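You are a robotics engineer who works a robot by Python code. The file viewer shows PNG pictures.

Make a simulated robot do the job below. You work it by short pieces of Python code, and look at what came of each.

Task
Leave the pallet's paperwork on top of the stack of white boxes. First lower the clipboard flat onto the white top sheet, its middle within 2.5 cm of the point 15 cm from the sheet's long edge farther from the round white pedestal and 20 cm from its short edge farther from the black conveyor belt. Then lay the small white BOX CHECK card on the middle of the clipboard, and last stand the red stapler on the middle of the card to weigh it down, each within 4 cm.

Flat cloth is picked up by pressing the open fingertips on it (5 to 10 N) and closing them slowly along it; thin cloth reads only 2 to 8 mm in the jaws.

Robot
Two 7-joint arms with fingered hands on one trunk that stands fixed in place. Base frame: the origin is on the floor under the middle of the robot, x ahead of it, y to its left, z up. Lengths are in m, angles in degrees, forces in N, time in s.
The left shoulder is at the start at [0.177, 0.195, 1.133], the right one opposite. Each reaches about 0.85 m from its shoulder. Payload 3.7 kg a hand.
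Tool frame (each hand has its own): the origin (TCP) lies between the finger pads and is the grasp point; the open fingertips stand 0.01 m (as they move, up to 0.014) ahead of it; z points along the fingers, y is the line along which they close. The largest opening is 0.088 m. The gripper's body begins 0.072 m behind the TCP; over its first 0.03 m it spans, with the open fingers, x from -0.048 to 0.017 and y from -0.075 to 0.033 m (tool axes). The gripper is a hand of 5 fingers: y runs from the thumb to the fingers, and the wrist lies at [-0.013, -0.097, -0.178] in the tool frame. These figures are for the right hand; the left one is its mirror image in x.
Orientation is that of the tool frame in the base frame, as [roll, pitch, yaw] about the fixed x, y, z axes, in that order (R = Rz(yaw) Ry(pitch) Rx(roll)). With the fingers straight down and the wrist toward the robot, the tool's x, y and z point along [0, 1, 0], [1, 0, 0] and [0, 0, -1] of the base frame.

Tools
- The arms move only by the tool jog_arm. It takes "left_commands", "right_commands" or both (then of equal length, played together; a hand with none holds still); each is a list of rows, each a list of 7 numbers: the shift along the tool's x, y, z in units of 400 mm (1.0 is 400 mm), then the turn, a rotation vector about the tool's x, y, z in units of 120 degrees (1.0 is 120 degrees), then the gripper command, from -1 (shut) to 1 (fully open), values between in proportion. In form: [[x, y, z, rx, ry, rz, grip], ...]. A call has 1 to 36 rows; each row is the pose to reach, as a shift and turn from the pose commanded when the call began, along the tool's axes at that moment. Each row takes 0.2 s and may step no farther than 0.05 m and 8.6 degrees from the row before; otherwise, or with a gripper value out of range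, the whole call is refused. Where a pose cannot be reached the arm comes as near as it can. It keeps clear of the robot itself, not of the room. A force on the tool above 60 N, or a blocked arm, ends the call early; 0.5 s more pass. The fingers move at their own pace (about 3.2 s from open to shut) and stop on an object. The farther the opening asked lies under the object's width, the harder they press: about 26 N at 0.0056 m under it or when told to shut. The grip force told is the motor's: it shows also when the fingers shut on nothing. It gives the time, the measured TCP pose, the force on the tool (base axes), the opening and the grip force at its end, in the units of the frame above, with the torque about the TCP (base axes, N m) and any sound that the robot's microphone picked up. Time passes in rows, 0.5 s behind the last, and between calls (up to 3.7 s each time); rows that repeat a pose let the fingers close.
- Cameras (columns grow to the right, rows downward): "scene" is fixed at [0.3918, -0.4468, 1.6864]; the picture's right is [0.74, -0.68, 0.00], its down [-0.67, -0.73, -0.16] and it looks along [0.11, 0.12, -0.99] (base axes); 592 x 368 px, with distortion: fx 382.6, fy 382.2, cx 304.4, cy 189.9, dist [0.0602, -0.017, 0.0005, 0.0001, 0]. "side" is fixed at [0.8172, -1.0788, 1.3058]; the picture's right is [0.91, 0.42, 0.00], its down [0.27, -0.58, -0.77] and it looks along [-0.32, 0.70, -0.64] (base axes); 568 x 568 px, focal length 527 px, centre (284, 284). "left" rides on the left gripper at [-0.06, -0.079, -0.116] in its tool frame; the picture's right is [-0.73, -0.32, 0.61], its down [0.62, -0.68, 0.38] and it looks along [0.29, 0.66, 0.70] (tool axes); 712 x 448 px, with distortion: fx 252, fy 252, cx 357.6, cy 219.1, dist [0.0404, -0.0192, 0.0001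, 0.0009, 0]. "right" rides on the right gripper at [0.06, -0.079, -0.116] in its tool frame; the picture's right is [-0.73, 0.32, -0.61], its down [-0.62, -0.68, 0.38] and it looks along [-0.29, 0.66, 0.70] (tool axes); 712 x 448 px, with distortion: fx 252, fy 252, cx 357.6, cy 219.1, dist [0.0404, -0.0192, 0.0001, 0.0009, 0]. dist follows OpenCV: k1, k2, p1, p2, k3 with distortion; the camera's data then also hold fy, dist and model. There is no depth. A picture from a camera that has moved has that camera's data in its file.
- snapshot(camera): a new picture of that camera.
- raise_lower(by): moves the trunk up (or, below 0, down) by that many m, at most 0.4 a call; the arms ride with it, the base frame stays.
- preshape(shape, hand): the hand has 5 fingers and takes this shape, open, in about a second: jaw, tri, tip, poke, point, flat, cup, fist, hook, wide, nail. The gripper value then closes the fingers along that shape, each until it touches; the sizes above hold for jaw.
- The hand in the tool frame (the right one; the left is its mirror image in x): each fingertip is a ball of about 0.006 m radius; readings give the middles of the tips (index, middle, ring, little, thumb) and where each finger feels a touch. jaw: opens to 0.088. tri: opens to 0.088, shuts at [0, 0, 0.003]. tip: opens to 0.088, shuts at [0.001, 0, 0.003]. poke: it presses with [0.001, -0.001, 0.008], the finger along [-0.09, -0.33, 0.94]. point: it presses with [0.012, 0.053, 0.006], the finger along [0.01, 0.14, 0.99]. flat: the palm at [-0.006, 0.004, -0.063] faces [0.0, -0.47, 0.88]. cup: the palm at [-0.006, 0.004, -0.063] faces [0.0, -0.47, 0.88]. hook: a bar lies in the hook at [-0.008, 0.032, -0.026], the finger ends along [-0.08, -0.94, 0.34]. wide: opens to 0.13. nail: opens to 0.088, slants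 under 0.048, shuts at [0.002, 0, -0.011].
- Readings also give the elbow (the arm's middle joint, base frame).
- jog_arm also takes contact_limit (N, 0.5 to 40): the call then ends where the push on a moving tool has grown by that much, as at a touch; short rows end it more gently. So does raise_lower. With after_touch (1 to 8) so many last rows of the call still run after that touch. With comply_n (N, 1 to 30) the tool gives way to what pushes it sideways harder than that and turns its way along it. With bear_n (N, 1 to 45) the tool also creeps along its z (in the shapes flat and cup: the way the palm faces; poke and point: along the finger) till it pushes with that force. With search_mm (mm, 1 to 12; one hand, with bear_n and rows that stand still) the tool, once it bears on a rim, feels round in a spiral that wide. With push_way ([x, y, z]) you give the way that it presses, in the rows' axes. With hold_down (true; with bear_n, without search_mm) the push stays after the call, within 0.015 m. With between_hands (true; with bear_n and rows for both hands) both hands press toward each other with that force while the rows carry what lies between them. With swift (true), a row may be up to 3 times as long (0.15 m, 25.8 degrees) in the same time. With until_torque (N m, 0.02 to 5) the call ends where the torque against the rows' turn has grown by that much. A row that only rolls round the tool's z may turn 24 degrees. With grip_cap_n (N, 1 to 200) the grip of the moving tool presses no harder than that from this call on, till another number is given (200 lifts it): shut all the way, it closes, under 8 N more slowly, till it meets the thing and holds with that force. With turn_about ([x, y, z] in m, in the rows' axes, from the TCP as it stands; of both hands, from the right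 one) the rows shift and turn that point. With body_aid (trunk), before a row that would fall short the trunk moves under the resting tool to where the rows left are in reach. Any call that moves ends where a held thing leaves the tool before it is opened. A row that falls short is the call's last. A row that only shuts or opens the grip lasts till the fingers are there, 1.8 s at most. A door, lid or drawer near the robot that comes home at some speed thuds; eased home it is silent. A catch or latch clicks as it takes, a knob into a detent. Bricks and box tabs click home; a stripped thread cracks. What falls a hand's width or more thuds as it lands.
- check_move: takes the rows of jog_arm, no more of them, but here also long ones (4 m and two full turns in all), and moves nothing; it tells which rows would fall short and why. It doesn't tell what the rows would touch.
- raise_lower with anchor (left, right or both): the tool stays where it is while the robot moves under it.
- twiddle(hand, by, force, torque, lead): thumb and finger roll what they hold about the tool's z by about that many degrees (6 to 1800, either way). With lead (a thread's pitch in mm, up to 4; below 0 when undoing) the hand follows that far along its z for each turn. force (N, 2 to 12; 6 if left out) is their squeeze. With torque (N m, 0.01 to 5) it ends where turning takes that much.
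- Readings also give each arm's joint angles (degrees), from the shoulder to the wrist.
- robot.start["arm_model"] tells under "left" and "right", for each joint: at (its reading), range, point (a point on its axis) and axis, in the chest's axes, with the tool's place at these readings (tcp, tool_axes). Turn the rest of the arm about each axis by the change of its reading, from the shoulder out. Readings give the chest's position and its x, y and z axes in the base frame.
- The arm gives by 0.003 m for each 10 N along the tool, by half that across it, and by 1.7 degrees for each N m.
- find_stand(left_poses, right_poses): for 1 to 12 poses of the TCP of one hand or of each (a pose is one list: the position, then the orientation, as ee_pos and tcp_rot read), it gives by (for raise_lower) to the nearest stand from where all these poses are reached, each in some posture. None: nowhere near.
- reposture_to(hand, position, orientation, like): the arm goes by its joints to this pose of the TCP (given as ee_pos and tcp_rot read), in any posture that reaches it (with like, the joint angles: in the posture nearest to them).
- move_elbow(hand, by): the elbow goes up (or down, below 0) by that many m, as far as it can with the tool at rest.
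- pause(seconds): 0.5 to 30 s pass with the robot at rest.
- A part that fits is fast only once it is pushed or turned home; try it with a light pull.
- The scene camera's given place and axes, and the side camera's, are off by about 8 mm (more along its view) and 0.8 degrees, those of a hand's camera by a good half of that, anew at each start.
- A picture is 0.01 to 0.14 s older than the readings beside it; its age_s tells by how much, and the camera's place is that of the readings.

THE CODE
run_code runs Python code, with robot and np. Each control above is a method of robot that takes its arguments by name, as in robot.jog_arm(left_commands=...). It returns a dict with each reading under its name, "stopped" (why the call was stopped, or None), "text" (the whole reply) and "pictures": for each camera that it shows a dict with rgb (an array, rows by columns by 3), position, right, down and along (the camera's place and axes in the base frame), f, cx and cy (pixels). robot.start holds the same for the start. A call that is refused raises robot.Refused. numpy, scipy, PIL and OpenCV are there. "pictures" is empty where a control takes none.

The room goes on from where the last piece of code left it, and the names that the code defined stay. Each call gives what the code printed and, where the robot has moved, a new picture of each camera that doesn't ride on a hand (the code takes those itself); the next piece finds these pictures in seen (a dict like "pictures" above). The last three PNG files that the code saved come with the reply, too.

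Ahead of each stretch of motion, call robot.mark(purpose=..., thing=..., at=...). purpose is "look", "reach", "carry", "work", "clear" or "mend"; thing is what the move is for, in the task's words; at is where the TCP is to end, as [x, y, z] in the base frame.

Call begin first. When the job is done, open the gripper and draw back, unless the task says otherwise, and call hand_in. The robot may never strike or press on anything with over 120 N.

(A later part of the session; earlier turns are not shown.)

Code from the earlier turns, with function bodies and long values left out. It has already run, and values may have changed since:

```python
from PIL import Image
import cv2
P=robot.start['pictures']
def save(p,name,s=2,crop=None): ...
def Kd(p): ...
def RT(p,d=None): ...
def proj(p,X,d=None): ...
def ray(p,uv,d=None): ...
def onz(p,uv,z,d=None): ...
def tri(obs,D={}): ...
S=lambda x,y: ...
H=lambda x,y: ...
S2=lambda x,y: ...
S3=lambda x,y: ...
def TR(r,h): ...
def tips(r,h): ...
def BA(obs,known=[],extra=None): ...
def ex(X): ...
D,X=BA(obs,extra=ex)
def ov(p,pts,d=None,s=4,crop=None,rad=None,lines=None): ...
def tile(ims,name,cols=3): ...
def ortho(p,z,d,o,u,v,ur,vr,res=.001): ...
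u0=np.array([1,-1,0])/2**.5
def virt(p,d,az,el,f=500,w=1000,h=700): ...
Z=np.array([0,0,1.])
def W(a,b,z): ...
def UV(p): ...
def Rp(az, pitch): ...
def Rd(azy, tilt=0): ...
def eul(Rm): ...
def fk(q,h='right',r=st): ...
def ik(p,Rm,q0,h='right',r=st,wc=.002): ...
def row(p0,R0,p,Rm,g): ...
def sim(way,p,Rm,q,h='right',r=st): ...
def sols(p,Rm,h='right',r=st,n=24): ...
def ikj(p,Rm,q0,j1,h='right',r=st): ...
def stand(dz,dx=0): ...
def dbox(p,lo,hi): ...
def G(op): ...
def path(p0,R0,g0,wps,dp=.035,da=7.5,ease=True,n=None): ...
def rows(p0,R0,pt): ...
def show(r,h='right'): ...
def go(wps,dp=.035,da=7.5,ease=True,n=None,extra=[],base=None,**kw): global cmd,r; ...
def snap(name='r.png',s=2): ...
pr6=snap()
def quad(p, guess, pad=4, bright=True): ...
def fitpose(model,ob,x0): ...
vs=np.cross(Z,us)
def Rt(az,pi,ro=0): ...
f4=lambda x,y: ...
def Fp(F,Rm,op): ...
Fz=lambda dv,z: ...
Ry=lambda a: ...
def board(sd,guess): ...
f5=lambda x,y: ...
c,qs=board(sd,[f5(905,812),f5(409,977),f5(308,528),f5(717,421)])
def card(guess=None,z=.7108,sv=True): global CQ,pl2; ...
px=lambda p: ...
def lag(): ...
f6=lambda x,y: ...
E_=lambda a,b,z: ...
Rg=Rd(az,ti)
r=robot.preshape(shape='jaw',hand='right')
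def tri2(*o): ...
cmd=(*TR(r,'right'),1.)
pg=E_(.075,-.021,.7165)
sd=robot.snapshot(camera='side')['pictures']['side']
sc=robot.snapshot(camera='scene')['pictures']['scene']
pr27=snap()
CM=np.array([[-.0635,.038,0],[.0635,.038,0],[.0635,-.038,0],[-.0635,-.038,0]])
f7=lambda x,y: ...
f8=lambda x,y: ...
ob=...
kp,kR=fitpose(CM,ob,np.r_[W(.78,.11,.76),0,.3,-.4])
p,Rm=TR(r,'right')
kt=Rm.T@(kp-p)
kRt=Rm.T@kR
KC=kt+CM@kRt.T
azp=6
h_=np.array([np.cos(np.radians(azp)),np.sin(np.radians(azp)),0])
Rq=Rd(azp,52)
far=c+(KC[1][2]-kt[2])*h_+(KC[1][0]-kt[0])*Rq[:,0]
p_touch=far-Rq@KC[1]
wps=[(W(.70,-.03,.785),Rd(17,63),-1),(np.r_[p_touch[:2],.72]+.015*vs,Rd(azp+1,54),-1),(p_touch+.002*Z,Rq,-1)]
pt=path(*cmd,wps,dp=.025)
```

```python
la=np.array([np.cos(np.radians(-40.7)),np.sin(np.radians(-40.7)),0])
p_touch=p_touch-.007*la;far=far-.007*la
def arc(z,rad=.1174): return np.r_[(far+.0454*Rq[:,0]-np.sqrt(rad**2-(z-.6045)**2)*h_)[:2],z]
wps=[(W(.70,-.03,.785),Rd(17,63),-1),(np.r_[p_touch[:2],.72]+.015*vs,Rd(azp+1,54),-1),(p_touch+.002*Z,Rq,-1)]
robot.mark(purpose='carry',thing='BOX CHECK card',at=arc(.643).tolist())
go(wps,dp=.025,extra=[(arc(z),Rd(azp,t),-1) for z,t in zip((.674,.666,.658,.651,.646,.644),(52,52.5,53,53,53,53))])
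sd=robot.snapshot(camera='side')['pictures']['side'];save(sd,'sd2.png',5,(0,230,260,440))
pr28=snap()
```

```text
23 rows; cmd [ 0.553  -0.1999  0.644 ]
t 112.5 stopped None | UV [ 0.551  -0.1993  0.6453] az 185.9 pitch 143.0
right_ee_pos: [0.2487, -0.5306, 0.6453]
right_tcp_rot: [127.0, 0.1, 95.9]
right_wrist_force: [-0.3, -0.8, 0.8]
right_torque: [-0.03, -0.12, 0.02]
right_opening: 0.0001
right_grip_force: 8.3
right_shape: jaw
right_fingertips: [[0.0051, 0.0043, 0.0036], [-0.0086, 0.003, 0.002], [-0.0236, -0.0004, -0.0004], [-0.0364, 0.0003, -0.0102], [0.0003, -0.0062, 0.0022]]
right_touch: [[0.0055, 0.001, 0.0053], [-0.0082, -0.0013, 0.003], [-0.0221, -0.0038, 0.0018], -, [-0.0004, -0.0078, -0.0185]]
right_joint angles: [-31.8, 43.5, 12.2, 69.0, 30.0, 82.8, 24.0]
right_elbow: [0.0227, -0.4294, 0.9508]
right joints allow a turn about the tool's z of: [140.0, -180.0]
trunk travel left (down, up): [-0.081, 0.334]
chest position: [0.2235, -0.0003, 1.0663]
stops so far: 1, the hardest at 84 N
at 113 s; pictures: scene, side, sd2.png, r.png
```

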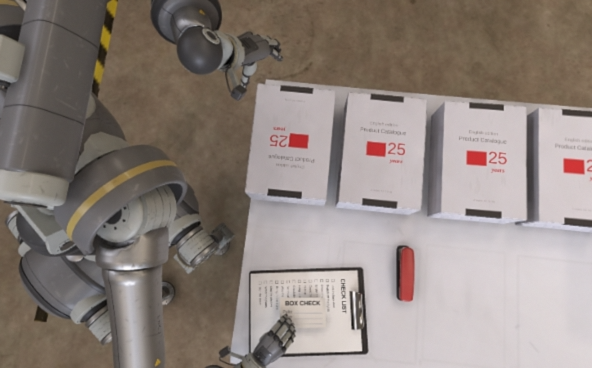

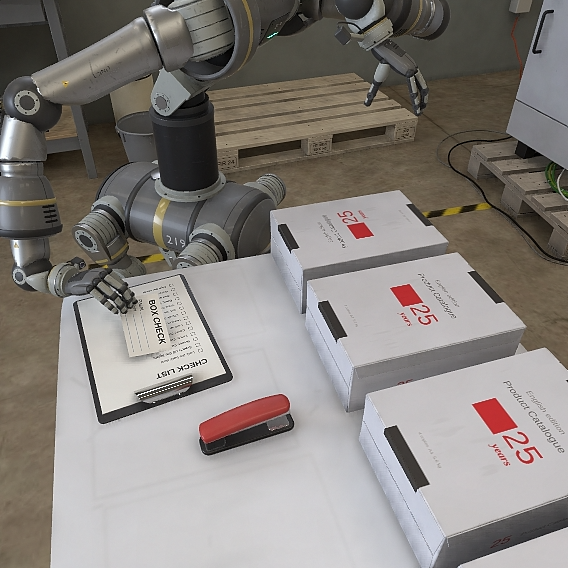

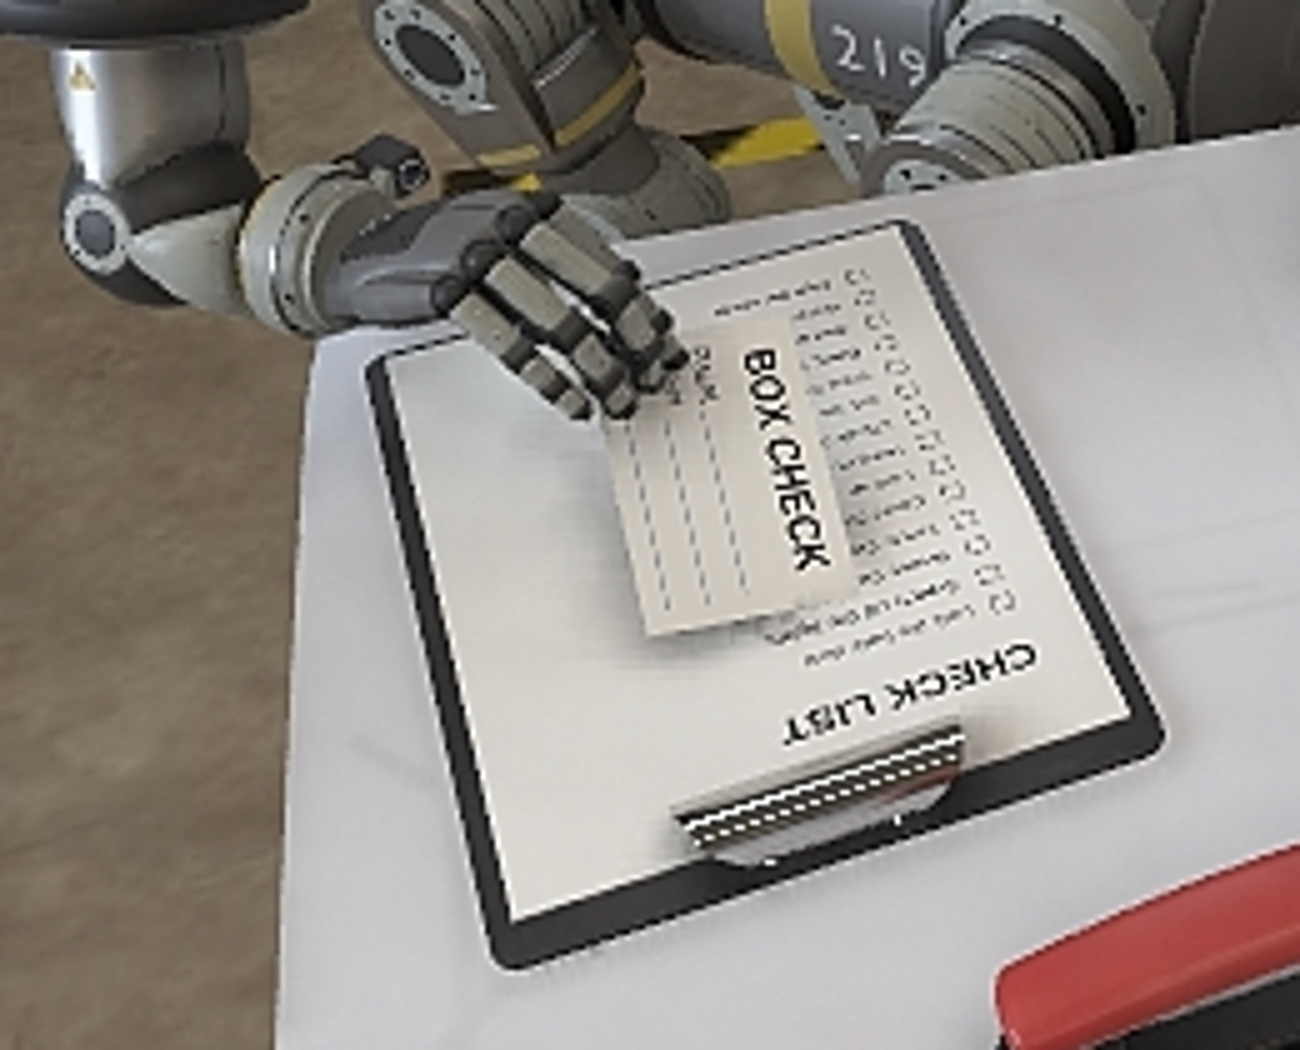

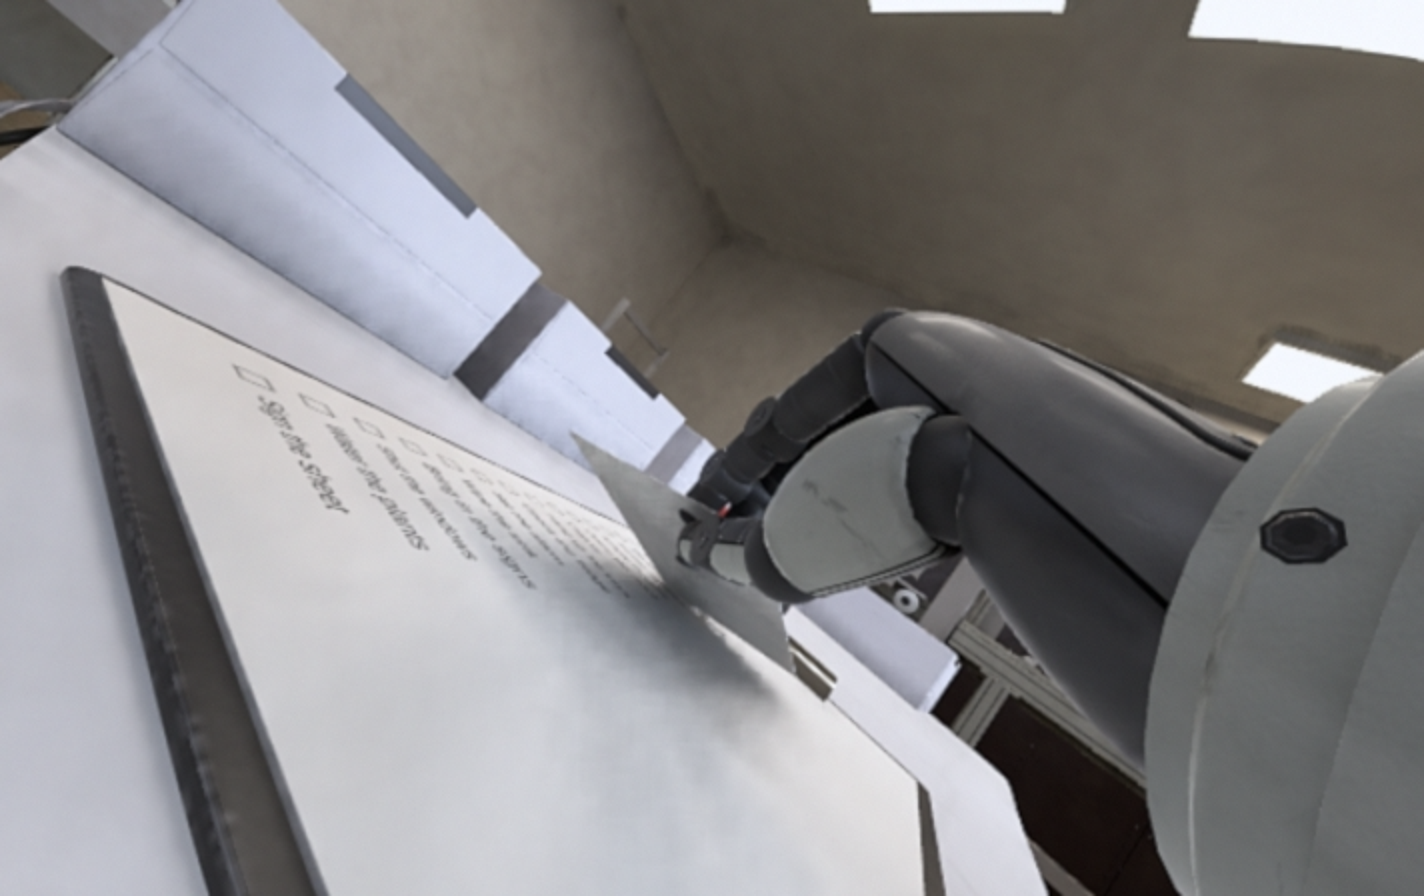

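```python
def Tp(T,Rm,op): return (T-Rm@np.array([0,-.0062-op/2,.0022]),Rm,G(op))
T0=cmd[0]+cmd[1]@np.array([0,-.0062,.0022]);print(UV(T0))
Tz=lambda d,z:np.r_[(T0-d*la)[:2],z]
wps=[Tp(Tz(.002,.630),Rd(azp,52),.02),Tp(Tz(.005,.6165),Rd(azp,43),.045)]
robot.mark(purpose='carry',thing='BOX CHECK card',at=wps[-1][0].tolist())
go(wps,n=11);print([UV(t) for t in tips(r,'right')])
sd=robot.snapshot(camera='side')['pictures']['side'];save(sd,'sd2.png',5,(0,230,260,440))
pr29=snap()
```

```text
[ 0.5518 -0.2014  0.6377]
11 rows; cmd [ 0.559  -0.1867  0.6377]
t 115.2 stopped None | UV [ 0.5581 -0.1882  0.6378] az 185.8 pitch 132.8
right_ee_pos: [0.2616, -0.5277, 0.6378]
right_tcp_rot: [137.2, 0.1, 95.8]
right_wrist_force: [0.3, -0.7, 0.0]
right_torque: [0.03, 0.0, 0.01]
right_opening: 0.0422
right_grip_force: 0.1
right_shape: jaw
right_fingertips: [[0.0046, 0.0282, 0.004], [-0.0096, 0.0295, 0.0025], [-0.0229, 0.0279, -0.0001], [-0.0362, 0.0298, -0.0099], [0.0, -0.0282, 0.0013]]
right_joint angles: [-40.1, 47.1, 15.2, 79.4, 32.7, 69.6, 20.6]
right_elbow: [0.0257, -0.4425, 0.9854]
right joints allow a turn about the tool's z of: [80.0, -360.0]
trunk travel left (down, up): [-0.081, 0.334]
chest position: [0.224, -0.0004, 1.0657]
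stops so far: 1, the hardest at 84 N
[array([ 0.5693, -0.1671,  0.654 ]), array([ 0.5803, -0.1761,  0.656 ]), array([ 0.5887, -0.1868,  0.6569]), array([ 0.5957, -0.1993,  0.6654]), array([ 0.5456, -0.2035,  0.6177])]
at 115 s; pictures: scene, side, sd2.png, r.png
```

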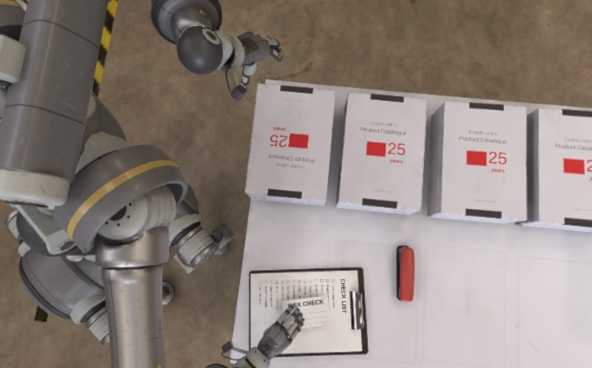

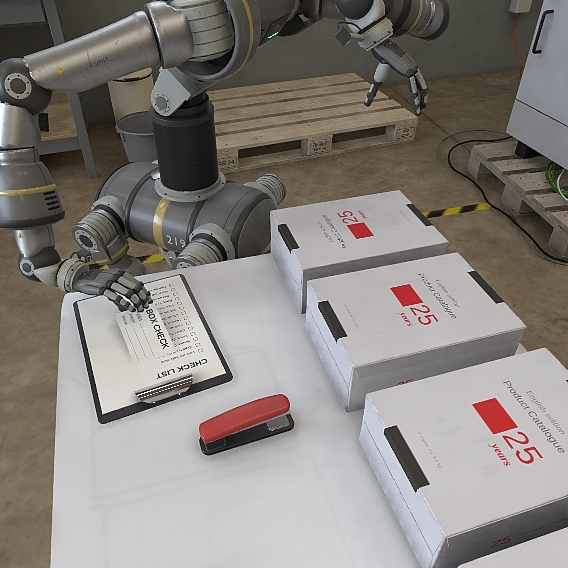

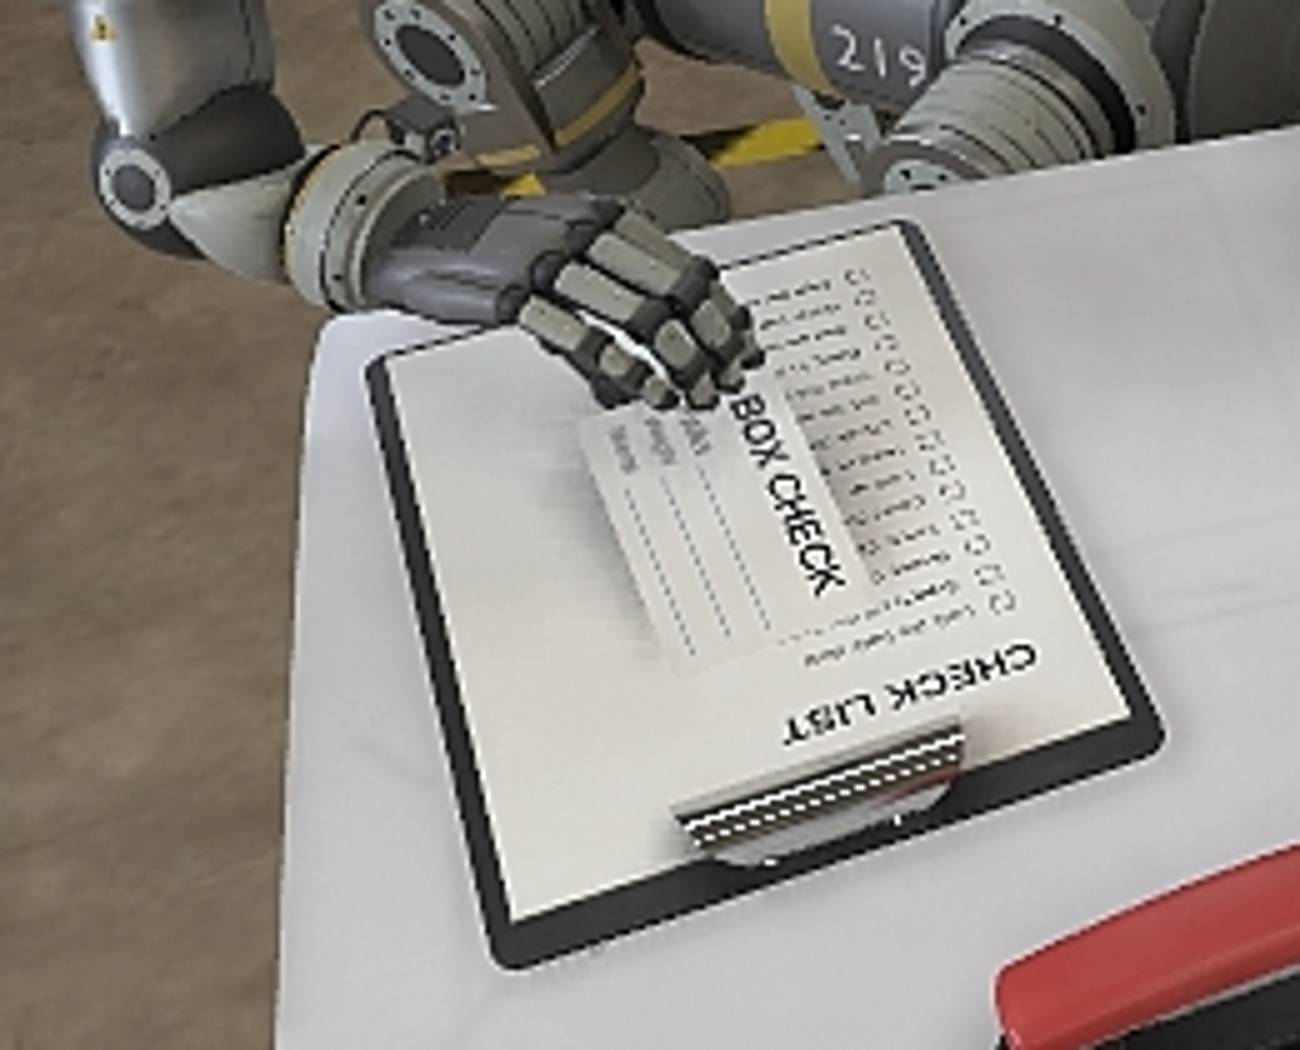

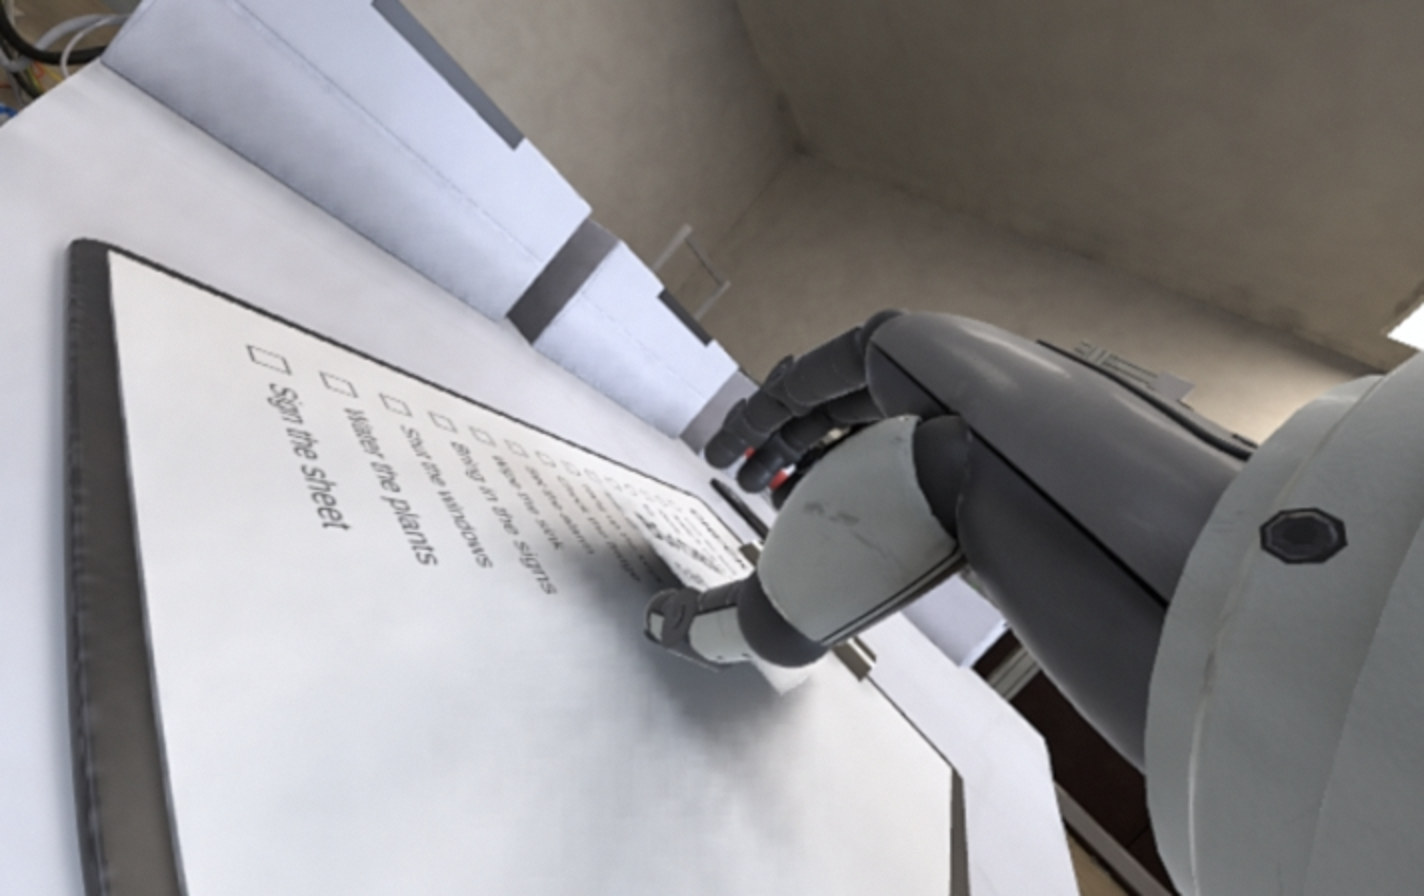

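```python
tile([ov(P['scene'],[],None,9,(375,235,440,310)),ov(pr6,[],None,6,(45,110,150,215)),ov(P['side'],[],None,6,(190,375,305,470))],'c.png',3)
```

```text
at 115 s; pictures: none, as the robot has not moved
```

View /workdir/runs/start0/c.png

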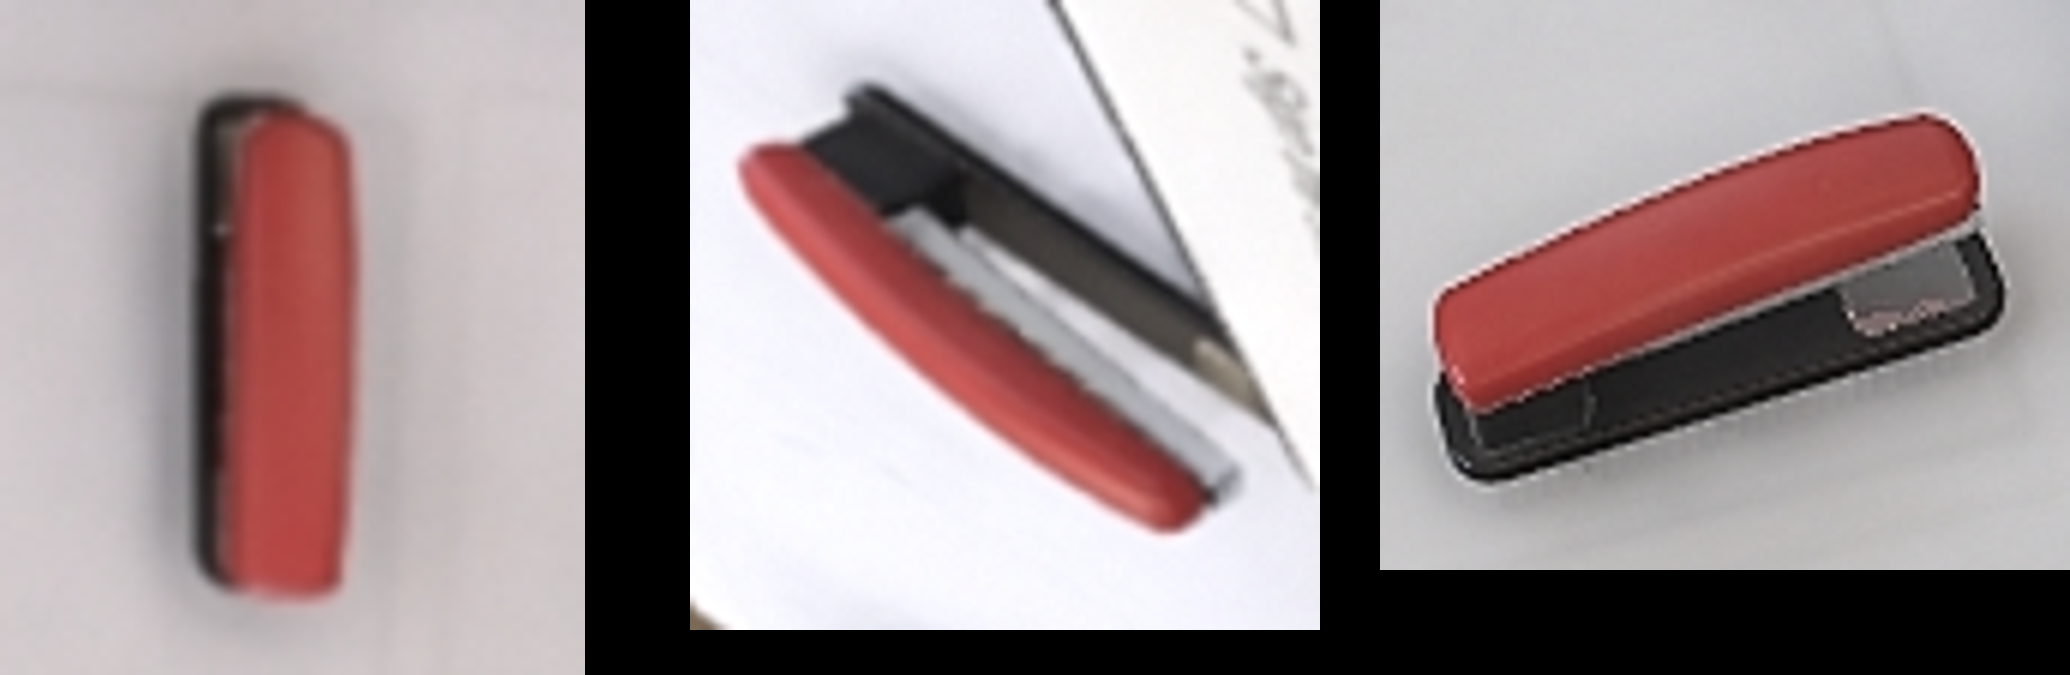

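```python
def onu(p,uv,uu,d):
    t,v=ray(p,uv,d);return t+v*(uu-t@u0)/(v@u0)
fa=lambda x,y:(45+(x-690)/6,110+y/6);fb=lambda x,y:(190+(x-1380)/6,375+y/6);fc=lambda x,y:(375+x/9,235+y/9)
print('side lower edge',[UV(onu(P['side'],fb(*q),.886,D['side'])) for q in[(1485,410),(1720,312),(1955,225)]])
print('side shoulder',[UV(onu(P['side'],fb(*q),.883,D['side'])) for q in[(1720,262),(1930,190)]])
print('hand lower edge',[UV(onu(pr6,fa(*q),.852,D['right'])) for q in[(800,148),(1000,320),(1205,497)]],'top',UV(onu(pr6,fa(950,390),.874,D['right'])))
print('scene',[UV(onz(P['scene'],fc(*q),.648,D['scene'])) for q in[(293,115),(287,598),(235,350),(357,350)]])
print('base',[UV(onz(P['side'],fb(*q),.601,D['side'])) for q in[(1500,485),(1980,330)]],[UV(onz(P['scene'],fc(*q),.603,D['scene'])) for q in[(196,150),(196,550)]])
ps_=W(.869,-.068,.715);Rst=Rd(-45)
w1=[Tp(Tz(.03,.617),Rd(azp,38),.05)]
w2=[(W(.56,-.18,.70),Rd(0,28),G(.056)),(W(.76,-.11,.735),Rd(-30,8),G(.06)),(ps_,Rst,G(.06))]
p1=path(*cmd,w1,n=5);p2=path(*p1[-1],w2)
ck=robot.check_move(right_commands=rows(cmd[0],cmd[1],p1+p2+[(ps_-.07*Z,Rst,0),(ps_,Rst,0),(np.r_[c[:2],.71],Rd(49),0),(np.r_[c[:2],.65],Rd(49),0)]))['text'];print(ck)
if ck.startswith('every'):
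    robot.mark(purpose='clear',thing='BOX CHECK card',at=w1[0][0].tolist())
    go(w1,n=5);pr30=snap()
    sd=robot.snapshot(camera='side')['pictures']['side'];save(sd,'sd2.png',5,(0,230,260,440))
```

```text
side lower edge [array([ 0.886 , -0.1351,  0.6328]), array([ 0.886 , -0.0746,  0.6435]), array([ 0.886 , -0.0127,  0.65  ])]
side shoulder [array([ 0.883 , -0.073 ,  0.6593]), array([ 0.883 , -0.0183,  0.663 ])]
hand lower edge [array([ 0.852 , -0.1297,  0.6296]), array([ 0.852 , -0.0654,  0.6389]), array([0.852 , 0.0031, 0.6499])] top [ 0.874  -0.0669  0.6557]
scene [array([ 0.8682, -0.0015,  0.648 ]), array([ 0.8652, -0.1402,  0.648 ]), array([ 0.8507, -0.0707,  0.648 ]), array([ 0.8864, -0.069 ,  0.648 ])]
base [array([ 0.8869, -0.1345,  0.601 ]), array([ 0.8854, -0.0054,  0.601 ])] [array([ 0.8502, -0.0122,  0.603 ]), array([ 0.8497, -0.1321,  0.603 ])]
every row is in reach
right fingertips at the last pose, as now bent (base frame): [[0.31, -0.533, 0.646], [0.32, -0.542, 0.647], [0.332, -0.551, 0.65], [0.342, -0.558, 0.66], [0.276, -0.579, 0.648]]
5 rows; cmd [ 0.5365 -0.1856  0.6379]
t 116.7 stopped None | UV [ 0.5335 -0.1867  0.6396] az 185.8 pitch 127.9
right_ee_pos: [0.2452, -0.5093, 0.6396]
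right_tcp_rot: [142.1, 0.0, 95.8]
right_wrist_force: [-0.4, -0.2, 0.8]
right_torque: [-0.03, 0.04, -0.02]
right_opening: 0.0494
right_grip_force: 0.0
right_shape: jaw
right_fingertips: [[0.0048, 0.0307, 0.0041], [-0.0091, 0.0313, 0.003], [-0.0238, 0.031, -0.0008], [-0.036, 0.0324, -0.0096], [-0.0001, -0.0312, 0.0023]]
right_joint angles: [-46.3, 46.1, 17.1, 85.6, 32.8, 64.6, 18.1]
right_elbow: [0.015, -0.4404, 1.0089]
right joints allow a turn about the tool's z of: [80.0, -220.0]
trunk travel left (down, up): [-0.081, 0.334]
chest position: [0.224, -0.0003, 1.0657]
stops so far: 1, the hardest at 84 N
at 117 s; pictures: scene, side, r.png, sd2.png
```

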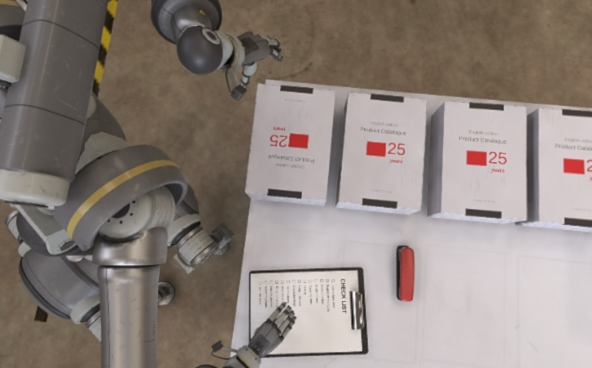

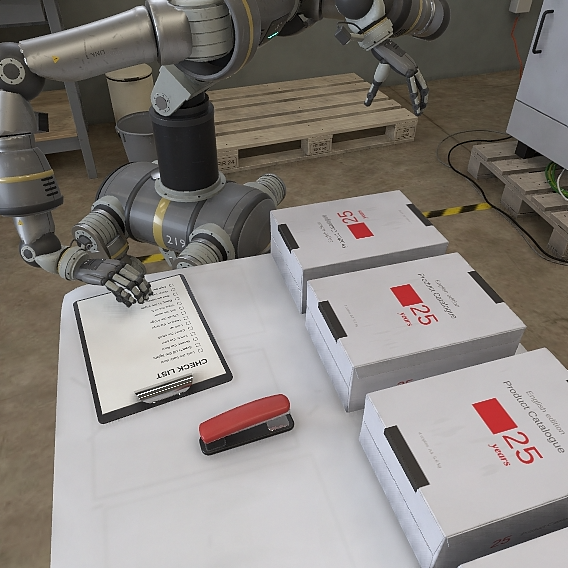

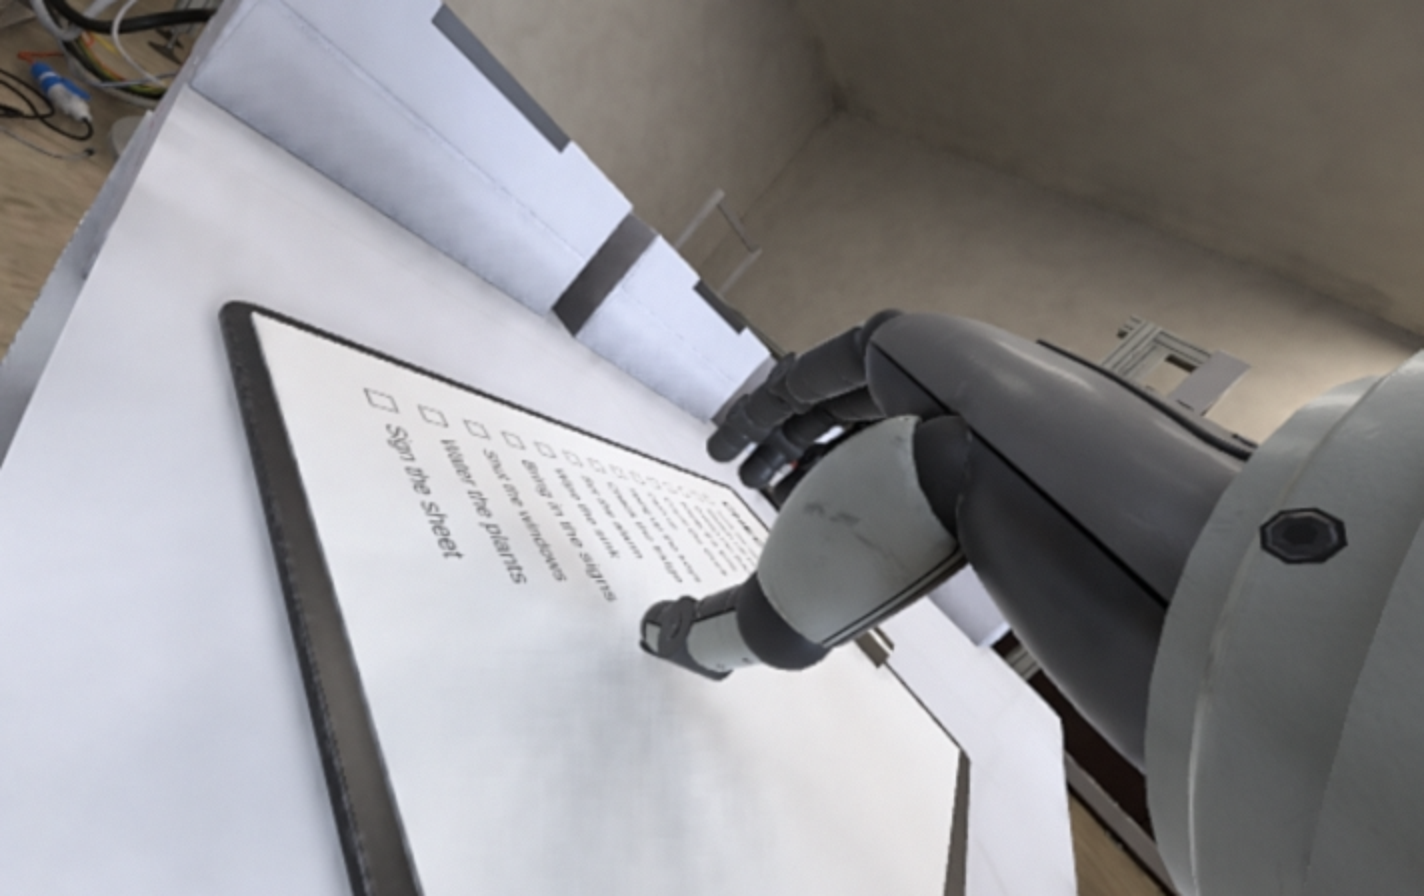

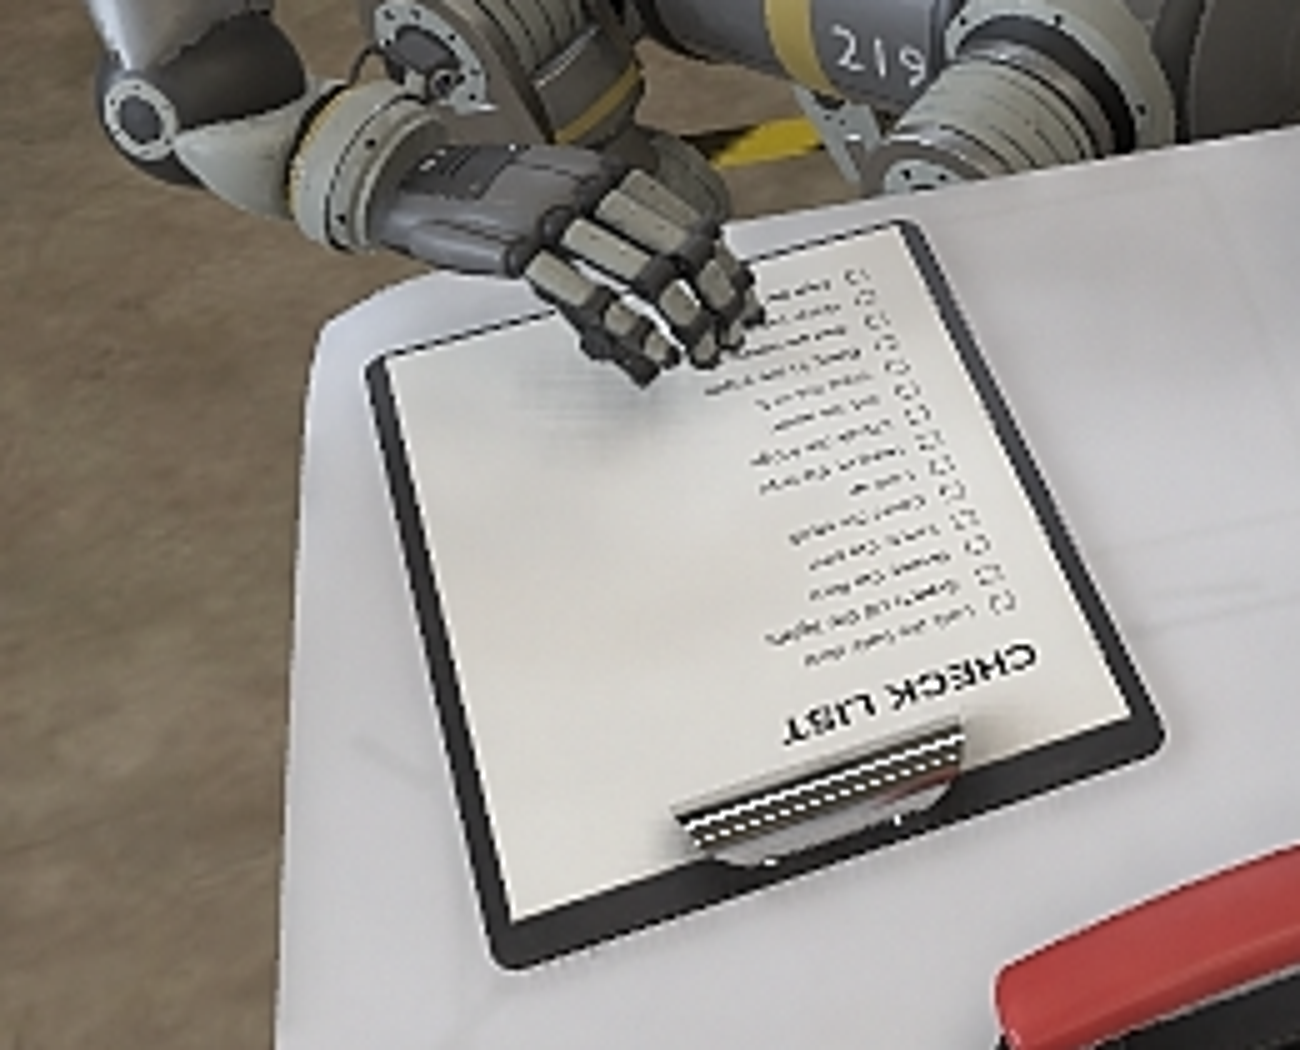

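```python
def avg(cam,n=6):
    ps=[robot.snapshot(camera=cam)['pictures'][cam] for _ in range(n)];p=dict(ps[0]);p['f32']=np.mean([np.asarray(a['rgb'],float) for a in ps],0);p['rgb']=p['f32'].round().astype(np.uint8);return p
A_={k:avg(k) for k in('side','scene','right','left')}
def enh(p,crop,s,gain=6):
    a=p['f32'][crop[1]:crop[3],crop[0]:crop[2]].astype(np.float32);m=cv2.medianBlur(a.astype(np.uint8),21)
    return Image.fromarray(np.clip(128+gain*(a-m),0,255).astype(np.uint8)).resize((int(a.shape[1]*s),int(a.shape[0]*s)),Image.BICUBIC)
tile([enh(A_['side'],(65,265,240,430),5),enh(A_['right'],(110,130,500,448),2.3)],'e.png',2)
dif=lambda k:Image.fromarray(np.clip(128+2*(A_[k]['f32']-np.asarray(P[k]['rgb'],float)),0,255).astype(np.uint8))
tile([dif('side'),dif('scene')],'d.png',2)
save(A_['left'],'l.png')
print(r['text'][-400:])
```

```text
[-0.0001, -0.0312, 0.0023]]
right_joint angles: [-46.3, 46.1, 17.1, 85.6, 32.8, 64.6, 18.1]
right_elbow: [0.015, -0.4404, 1.0089]
right joints allow a turn about the tool's z of: [80.0, -220.0]
trunk travel left (down, up): [-0.081, 0.334]
chest position: [0.224, -0.0003, 1.0657]
chest axes: [[0.764, 0.0, -0.6452], [0.0, 1.0, -0.0001], [0.6452, 0.0001, 0.764]]
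stops so far: 1, the hardest at 84 N
at 117 s; pictures: e.png, d.png, l.png
```

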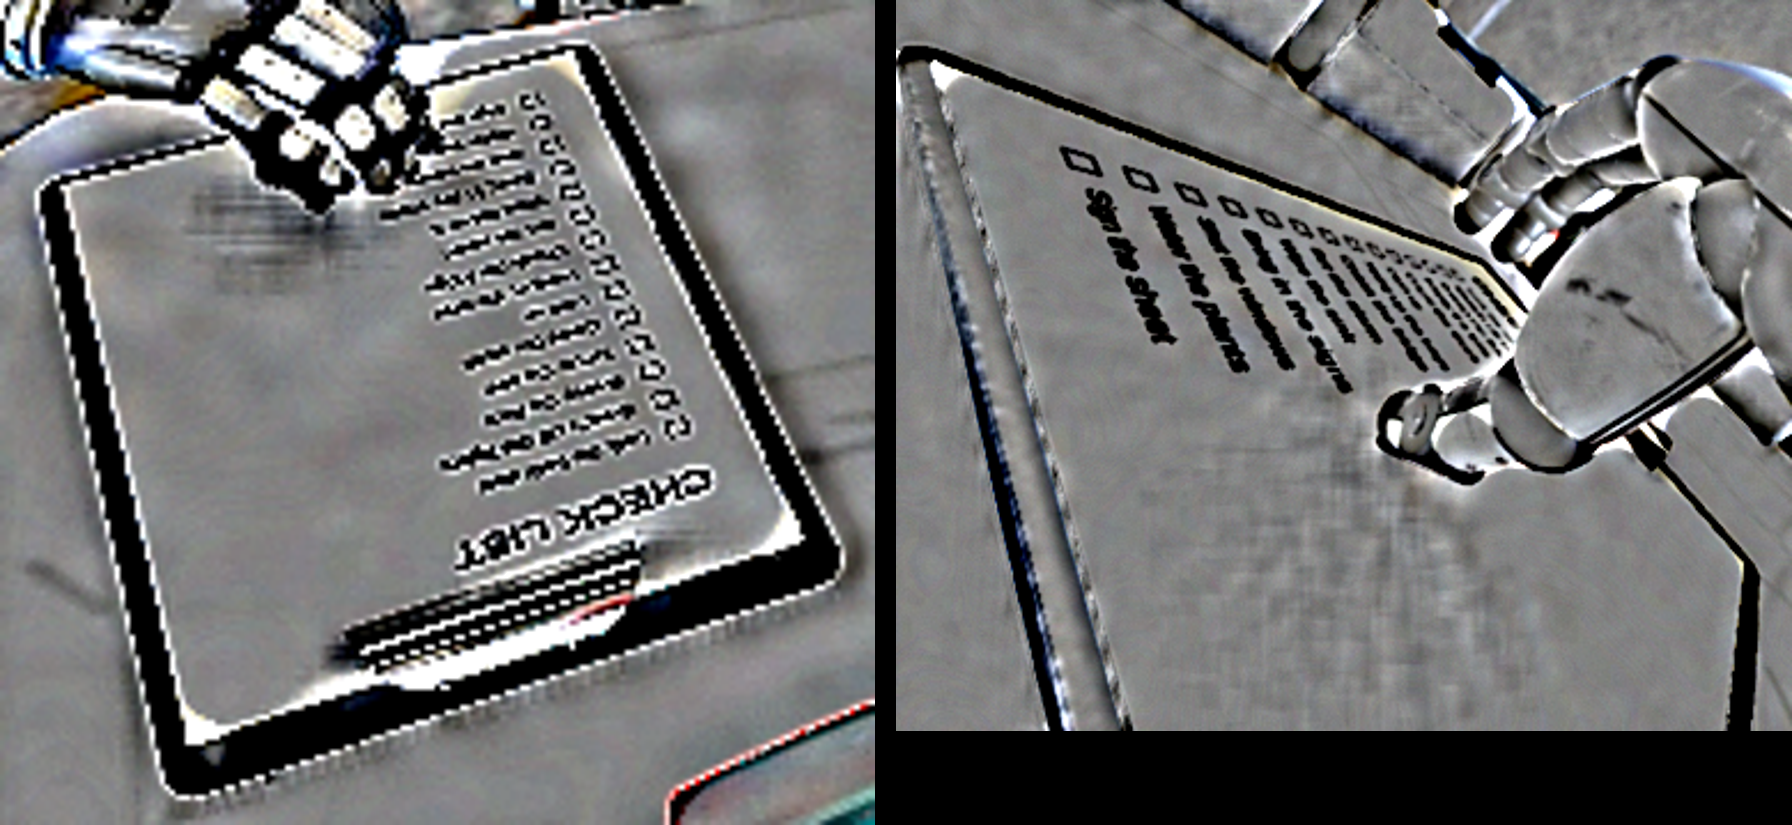

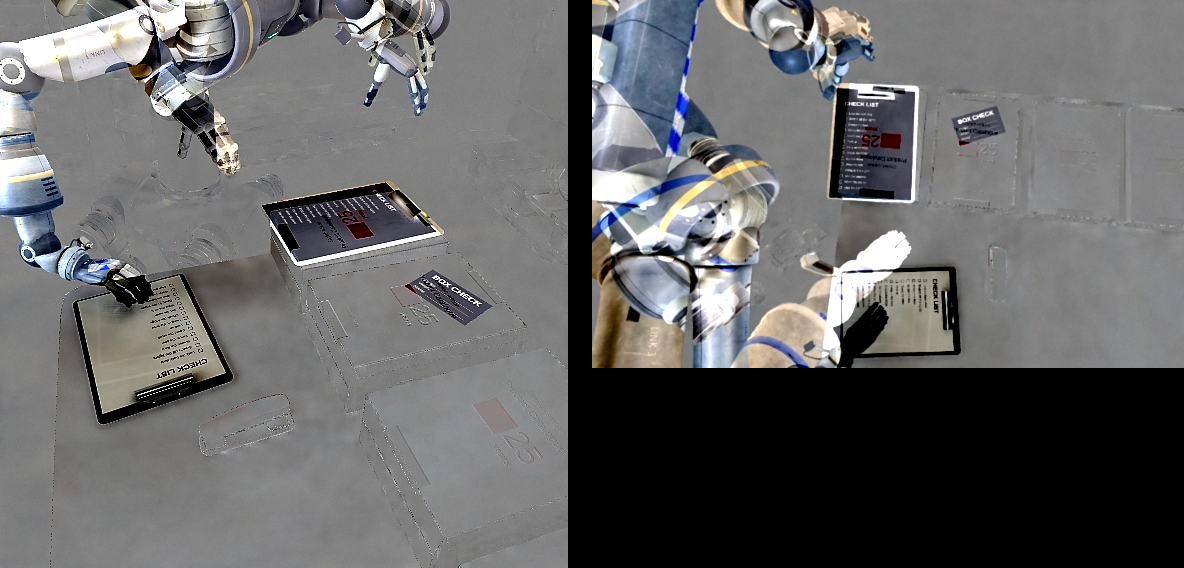

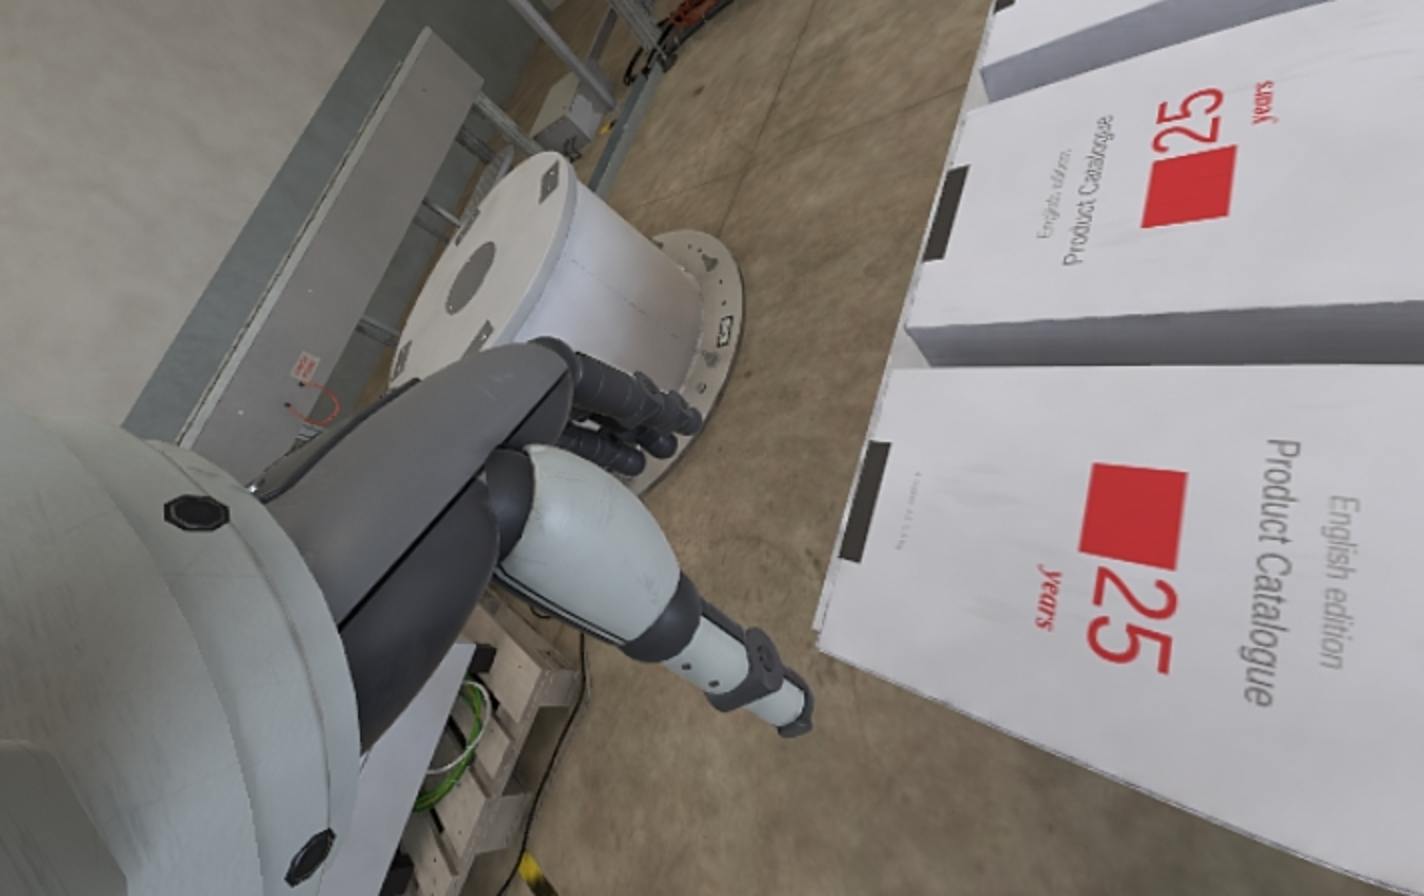

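```python
f9=lambda x,y:(x/5,230+y/5)
Le=[onz(sd,f9(*q),.6055,D['side']) for q in[(771,631),(731,638),(694,657)]]
Ls=[onz(sd,f9(*q),.616,D['side']) for q in[(702,468),(665,477),(627,490)]]
ka=np.mean(Le,0)-np.mean(Ls,0);print('line length',np.linalg.norm(ka));ka[2]=0;ka/=np.linalg.norm(ka)
kc=np.mean(Le,0)-.0553*ka+.0158*np.cross(Z,ka);kaz=np.degrees(np.arctan2(ka[1],ka[0]));print('card',UV(kc),kaz,'board',UV(c),np.linalg.norm((kc-c)[:2]))
ps_=W(.868,-.066,.705)
w2=[(W(.56,-.18,.70),Rd(0,28),G(.056)),(W(.77,-.105,.73),Rd(-32,7),G(.06)),(ps_,Rst,G(.06))]
robot.mark(purpose='reach',thing='red stapler',at=W(.868,-.066,.646).tolist())
go(w2,grip_cap_n=200);pr31=snap()
SC=[W(.8505,-.005,.65),W(.886,-.005,.65),W(.884,-.138,.634),W(.8505,-.138,.634)]
ov(pr31,[],D['right'],2,None,None,[SC+SC[:1]]).save('r.png')
sd=robot.snapshot(camera='side')['pictures']['side'];save(sd,'sd2.png',4,(40,230,340,480))
```

```text
line length 0.08241153467814716
card [ 0.6039 -0.1858  0.6055] -37.34867646824038 board [ 0.6046 -0.185   0.6035] 0.001045366639099928
14 rows; cmd [ 0.868 -0.066  0.705]
t 120.0 stopped None | UV [ 0.8663 -0.0665  0.7035] az 134.8 pitch 89.8
right_ee_pos: [0.5655, -0.6596, 0.7035]
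right_tcp_rot: [-179.8, 0.1, 44.8]
right_wrist_force: [0.4, -0.3, -0.6]
right_torque: [0.01, -0.04, 0.01]
right_opening: 0.0598
right_grip_force: 0.0
right_shape: jaw
right_fingertips: [[0.0049, 0.0348, 0.0036], [-0.0101, 0.0356, 0.0033], [-0.0231, 0.0358, 0.001], [-0.0359, 0.0372, -0.0113], [0.0007, -0.0369, 0.0029]]
right_joint angles: [-41.7, 83.8, 52.6, 87.0, 53.4, -35.7, 61.9]
right_elbow: [0.227, -0.5283, 1.0297]
right joints allow a turn about the tool's z of: [130.0, -10.0]
trunk travel left (down, up): [-0.081, 0.334]
chest position: [0.2232, -0.0004, 1.0666]
stops so far: 1, the hardest at 84 N
at 120 s; pictures: scene, side, r.png, sd2.png
```

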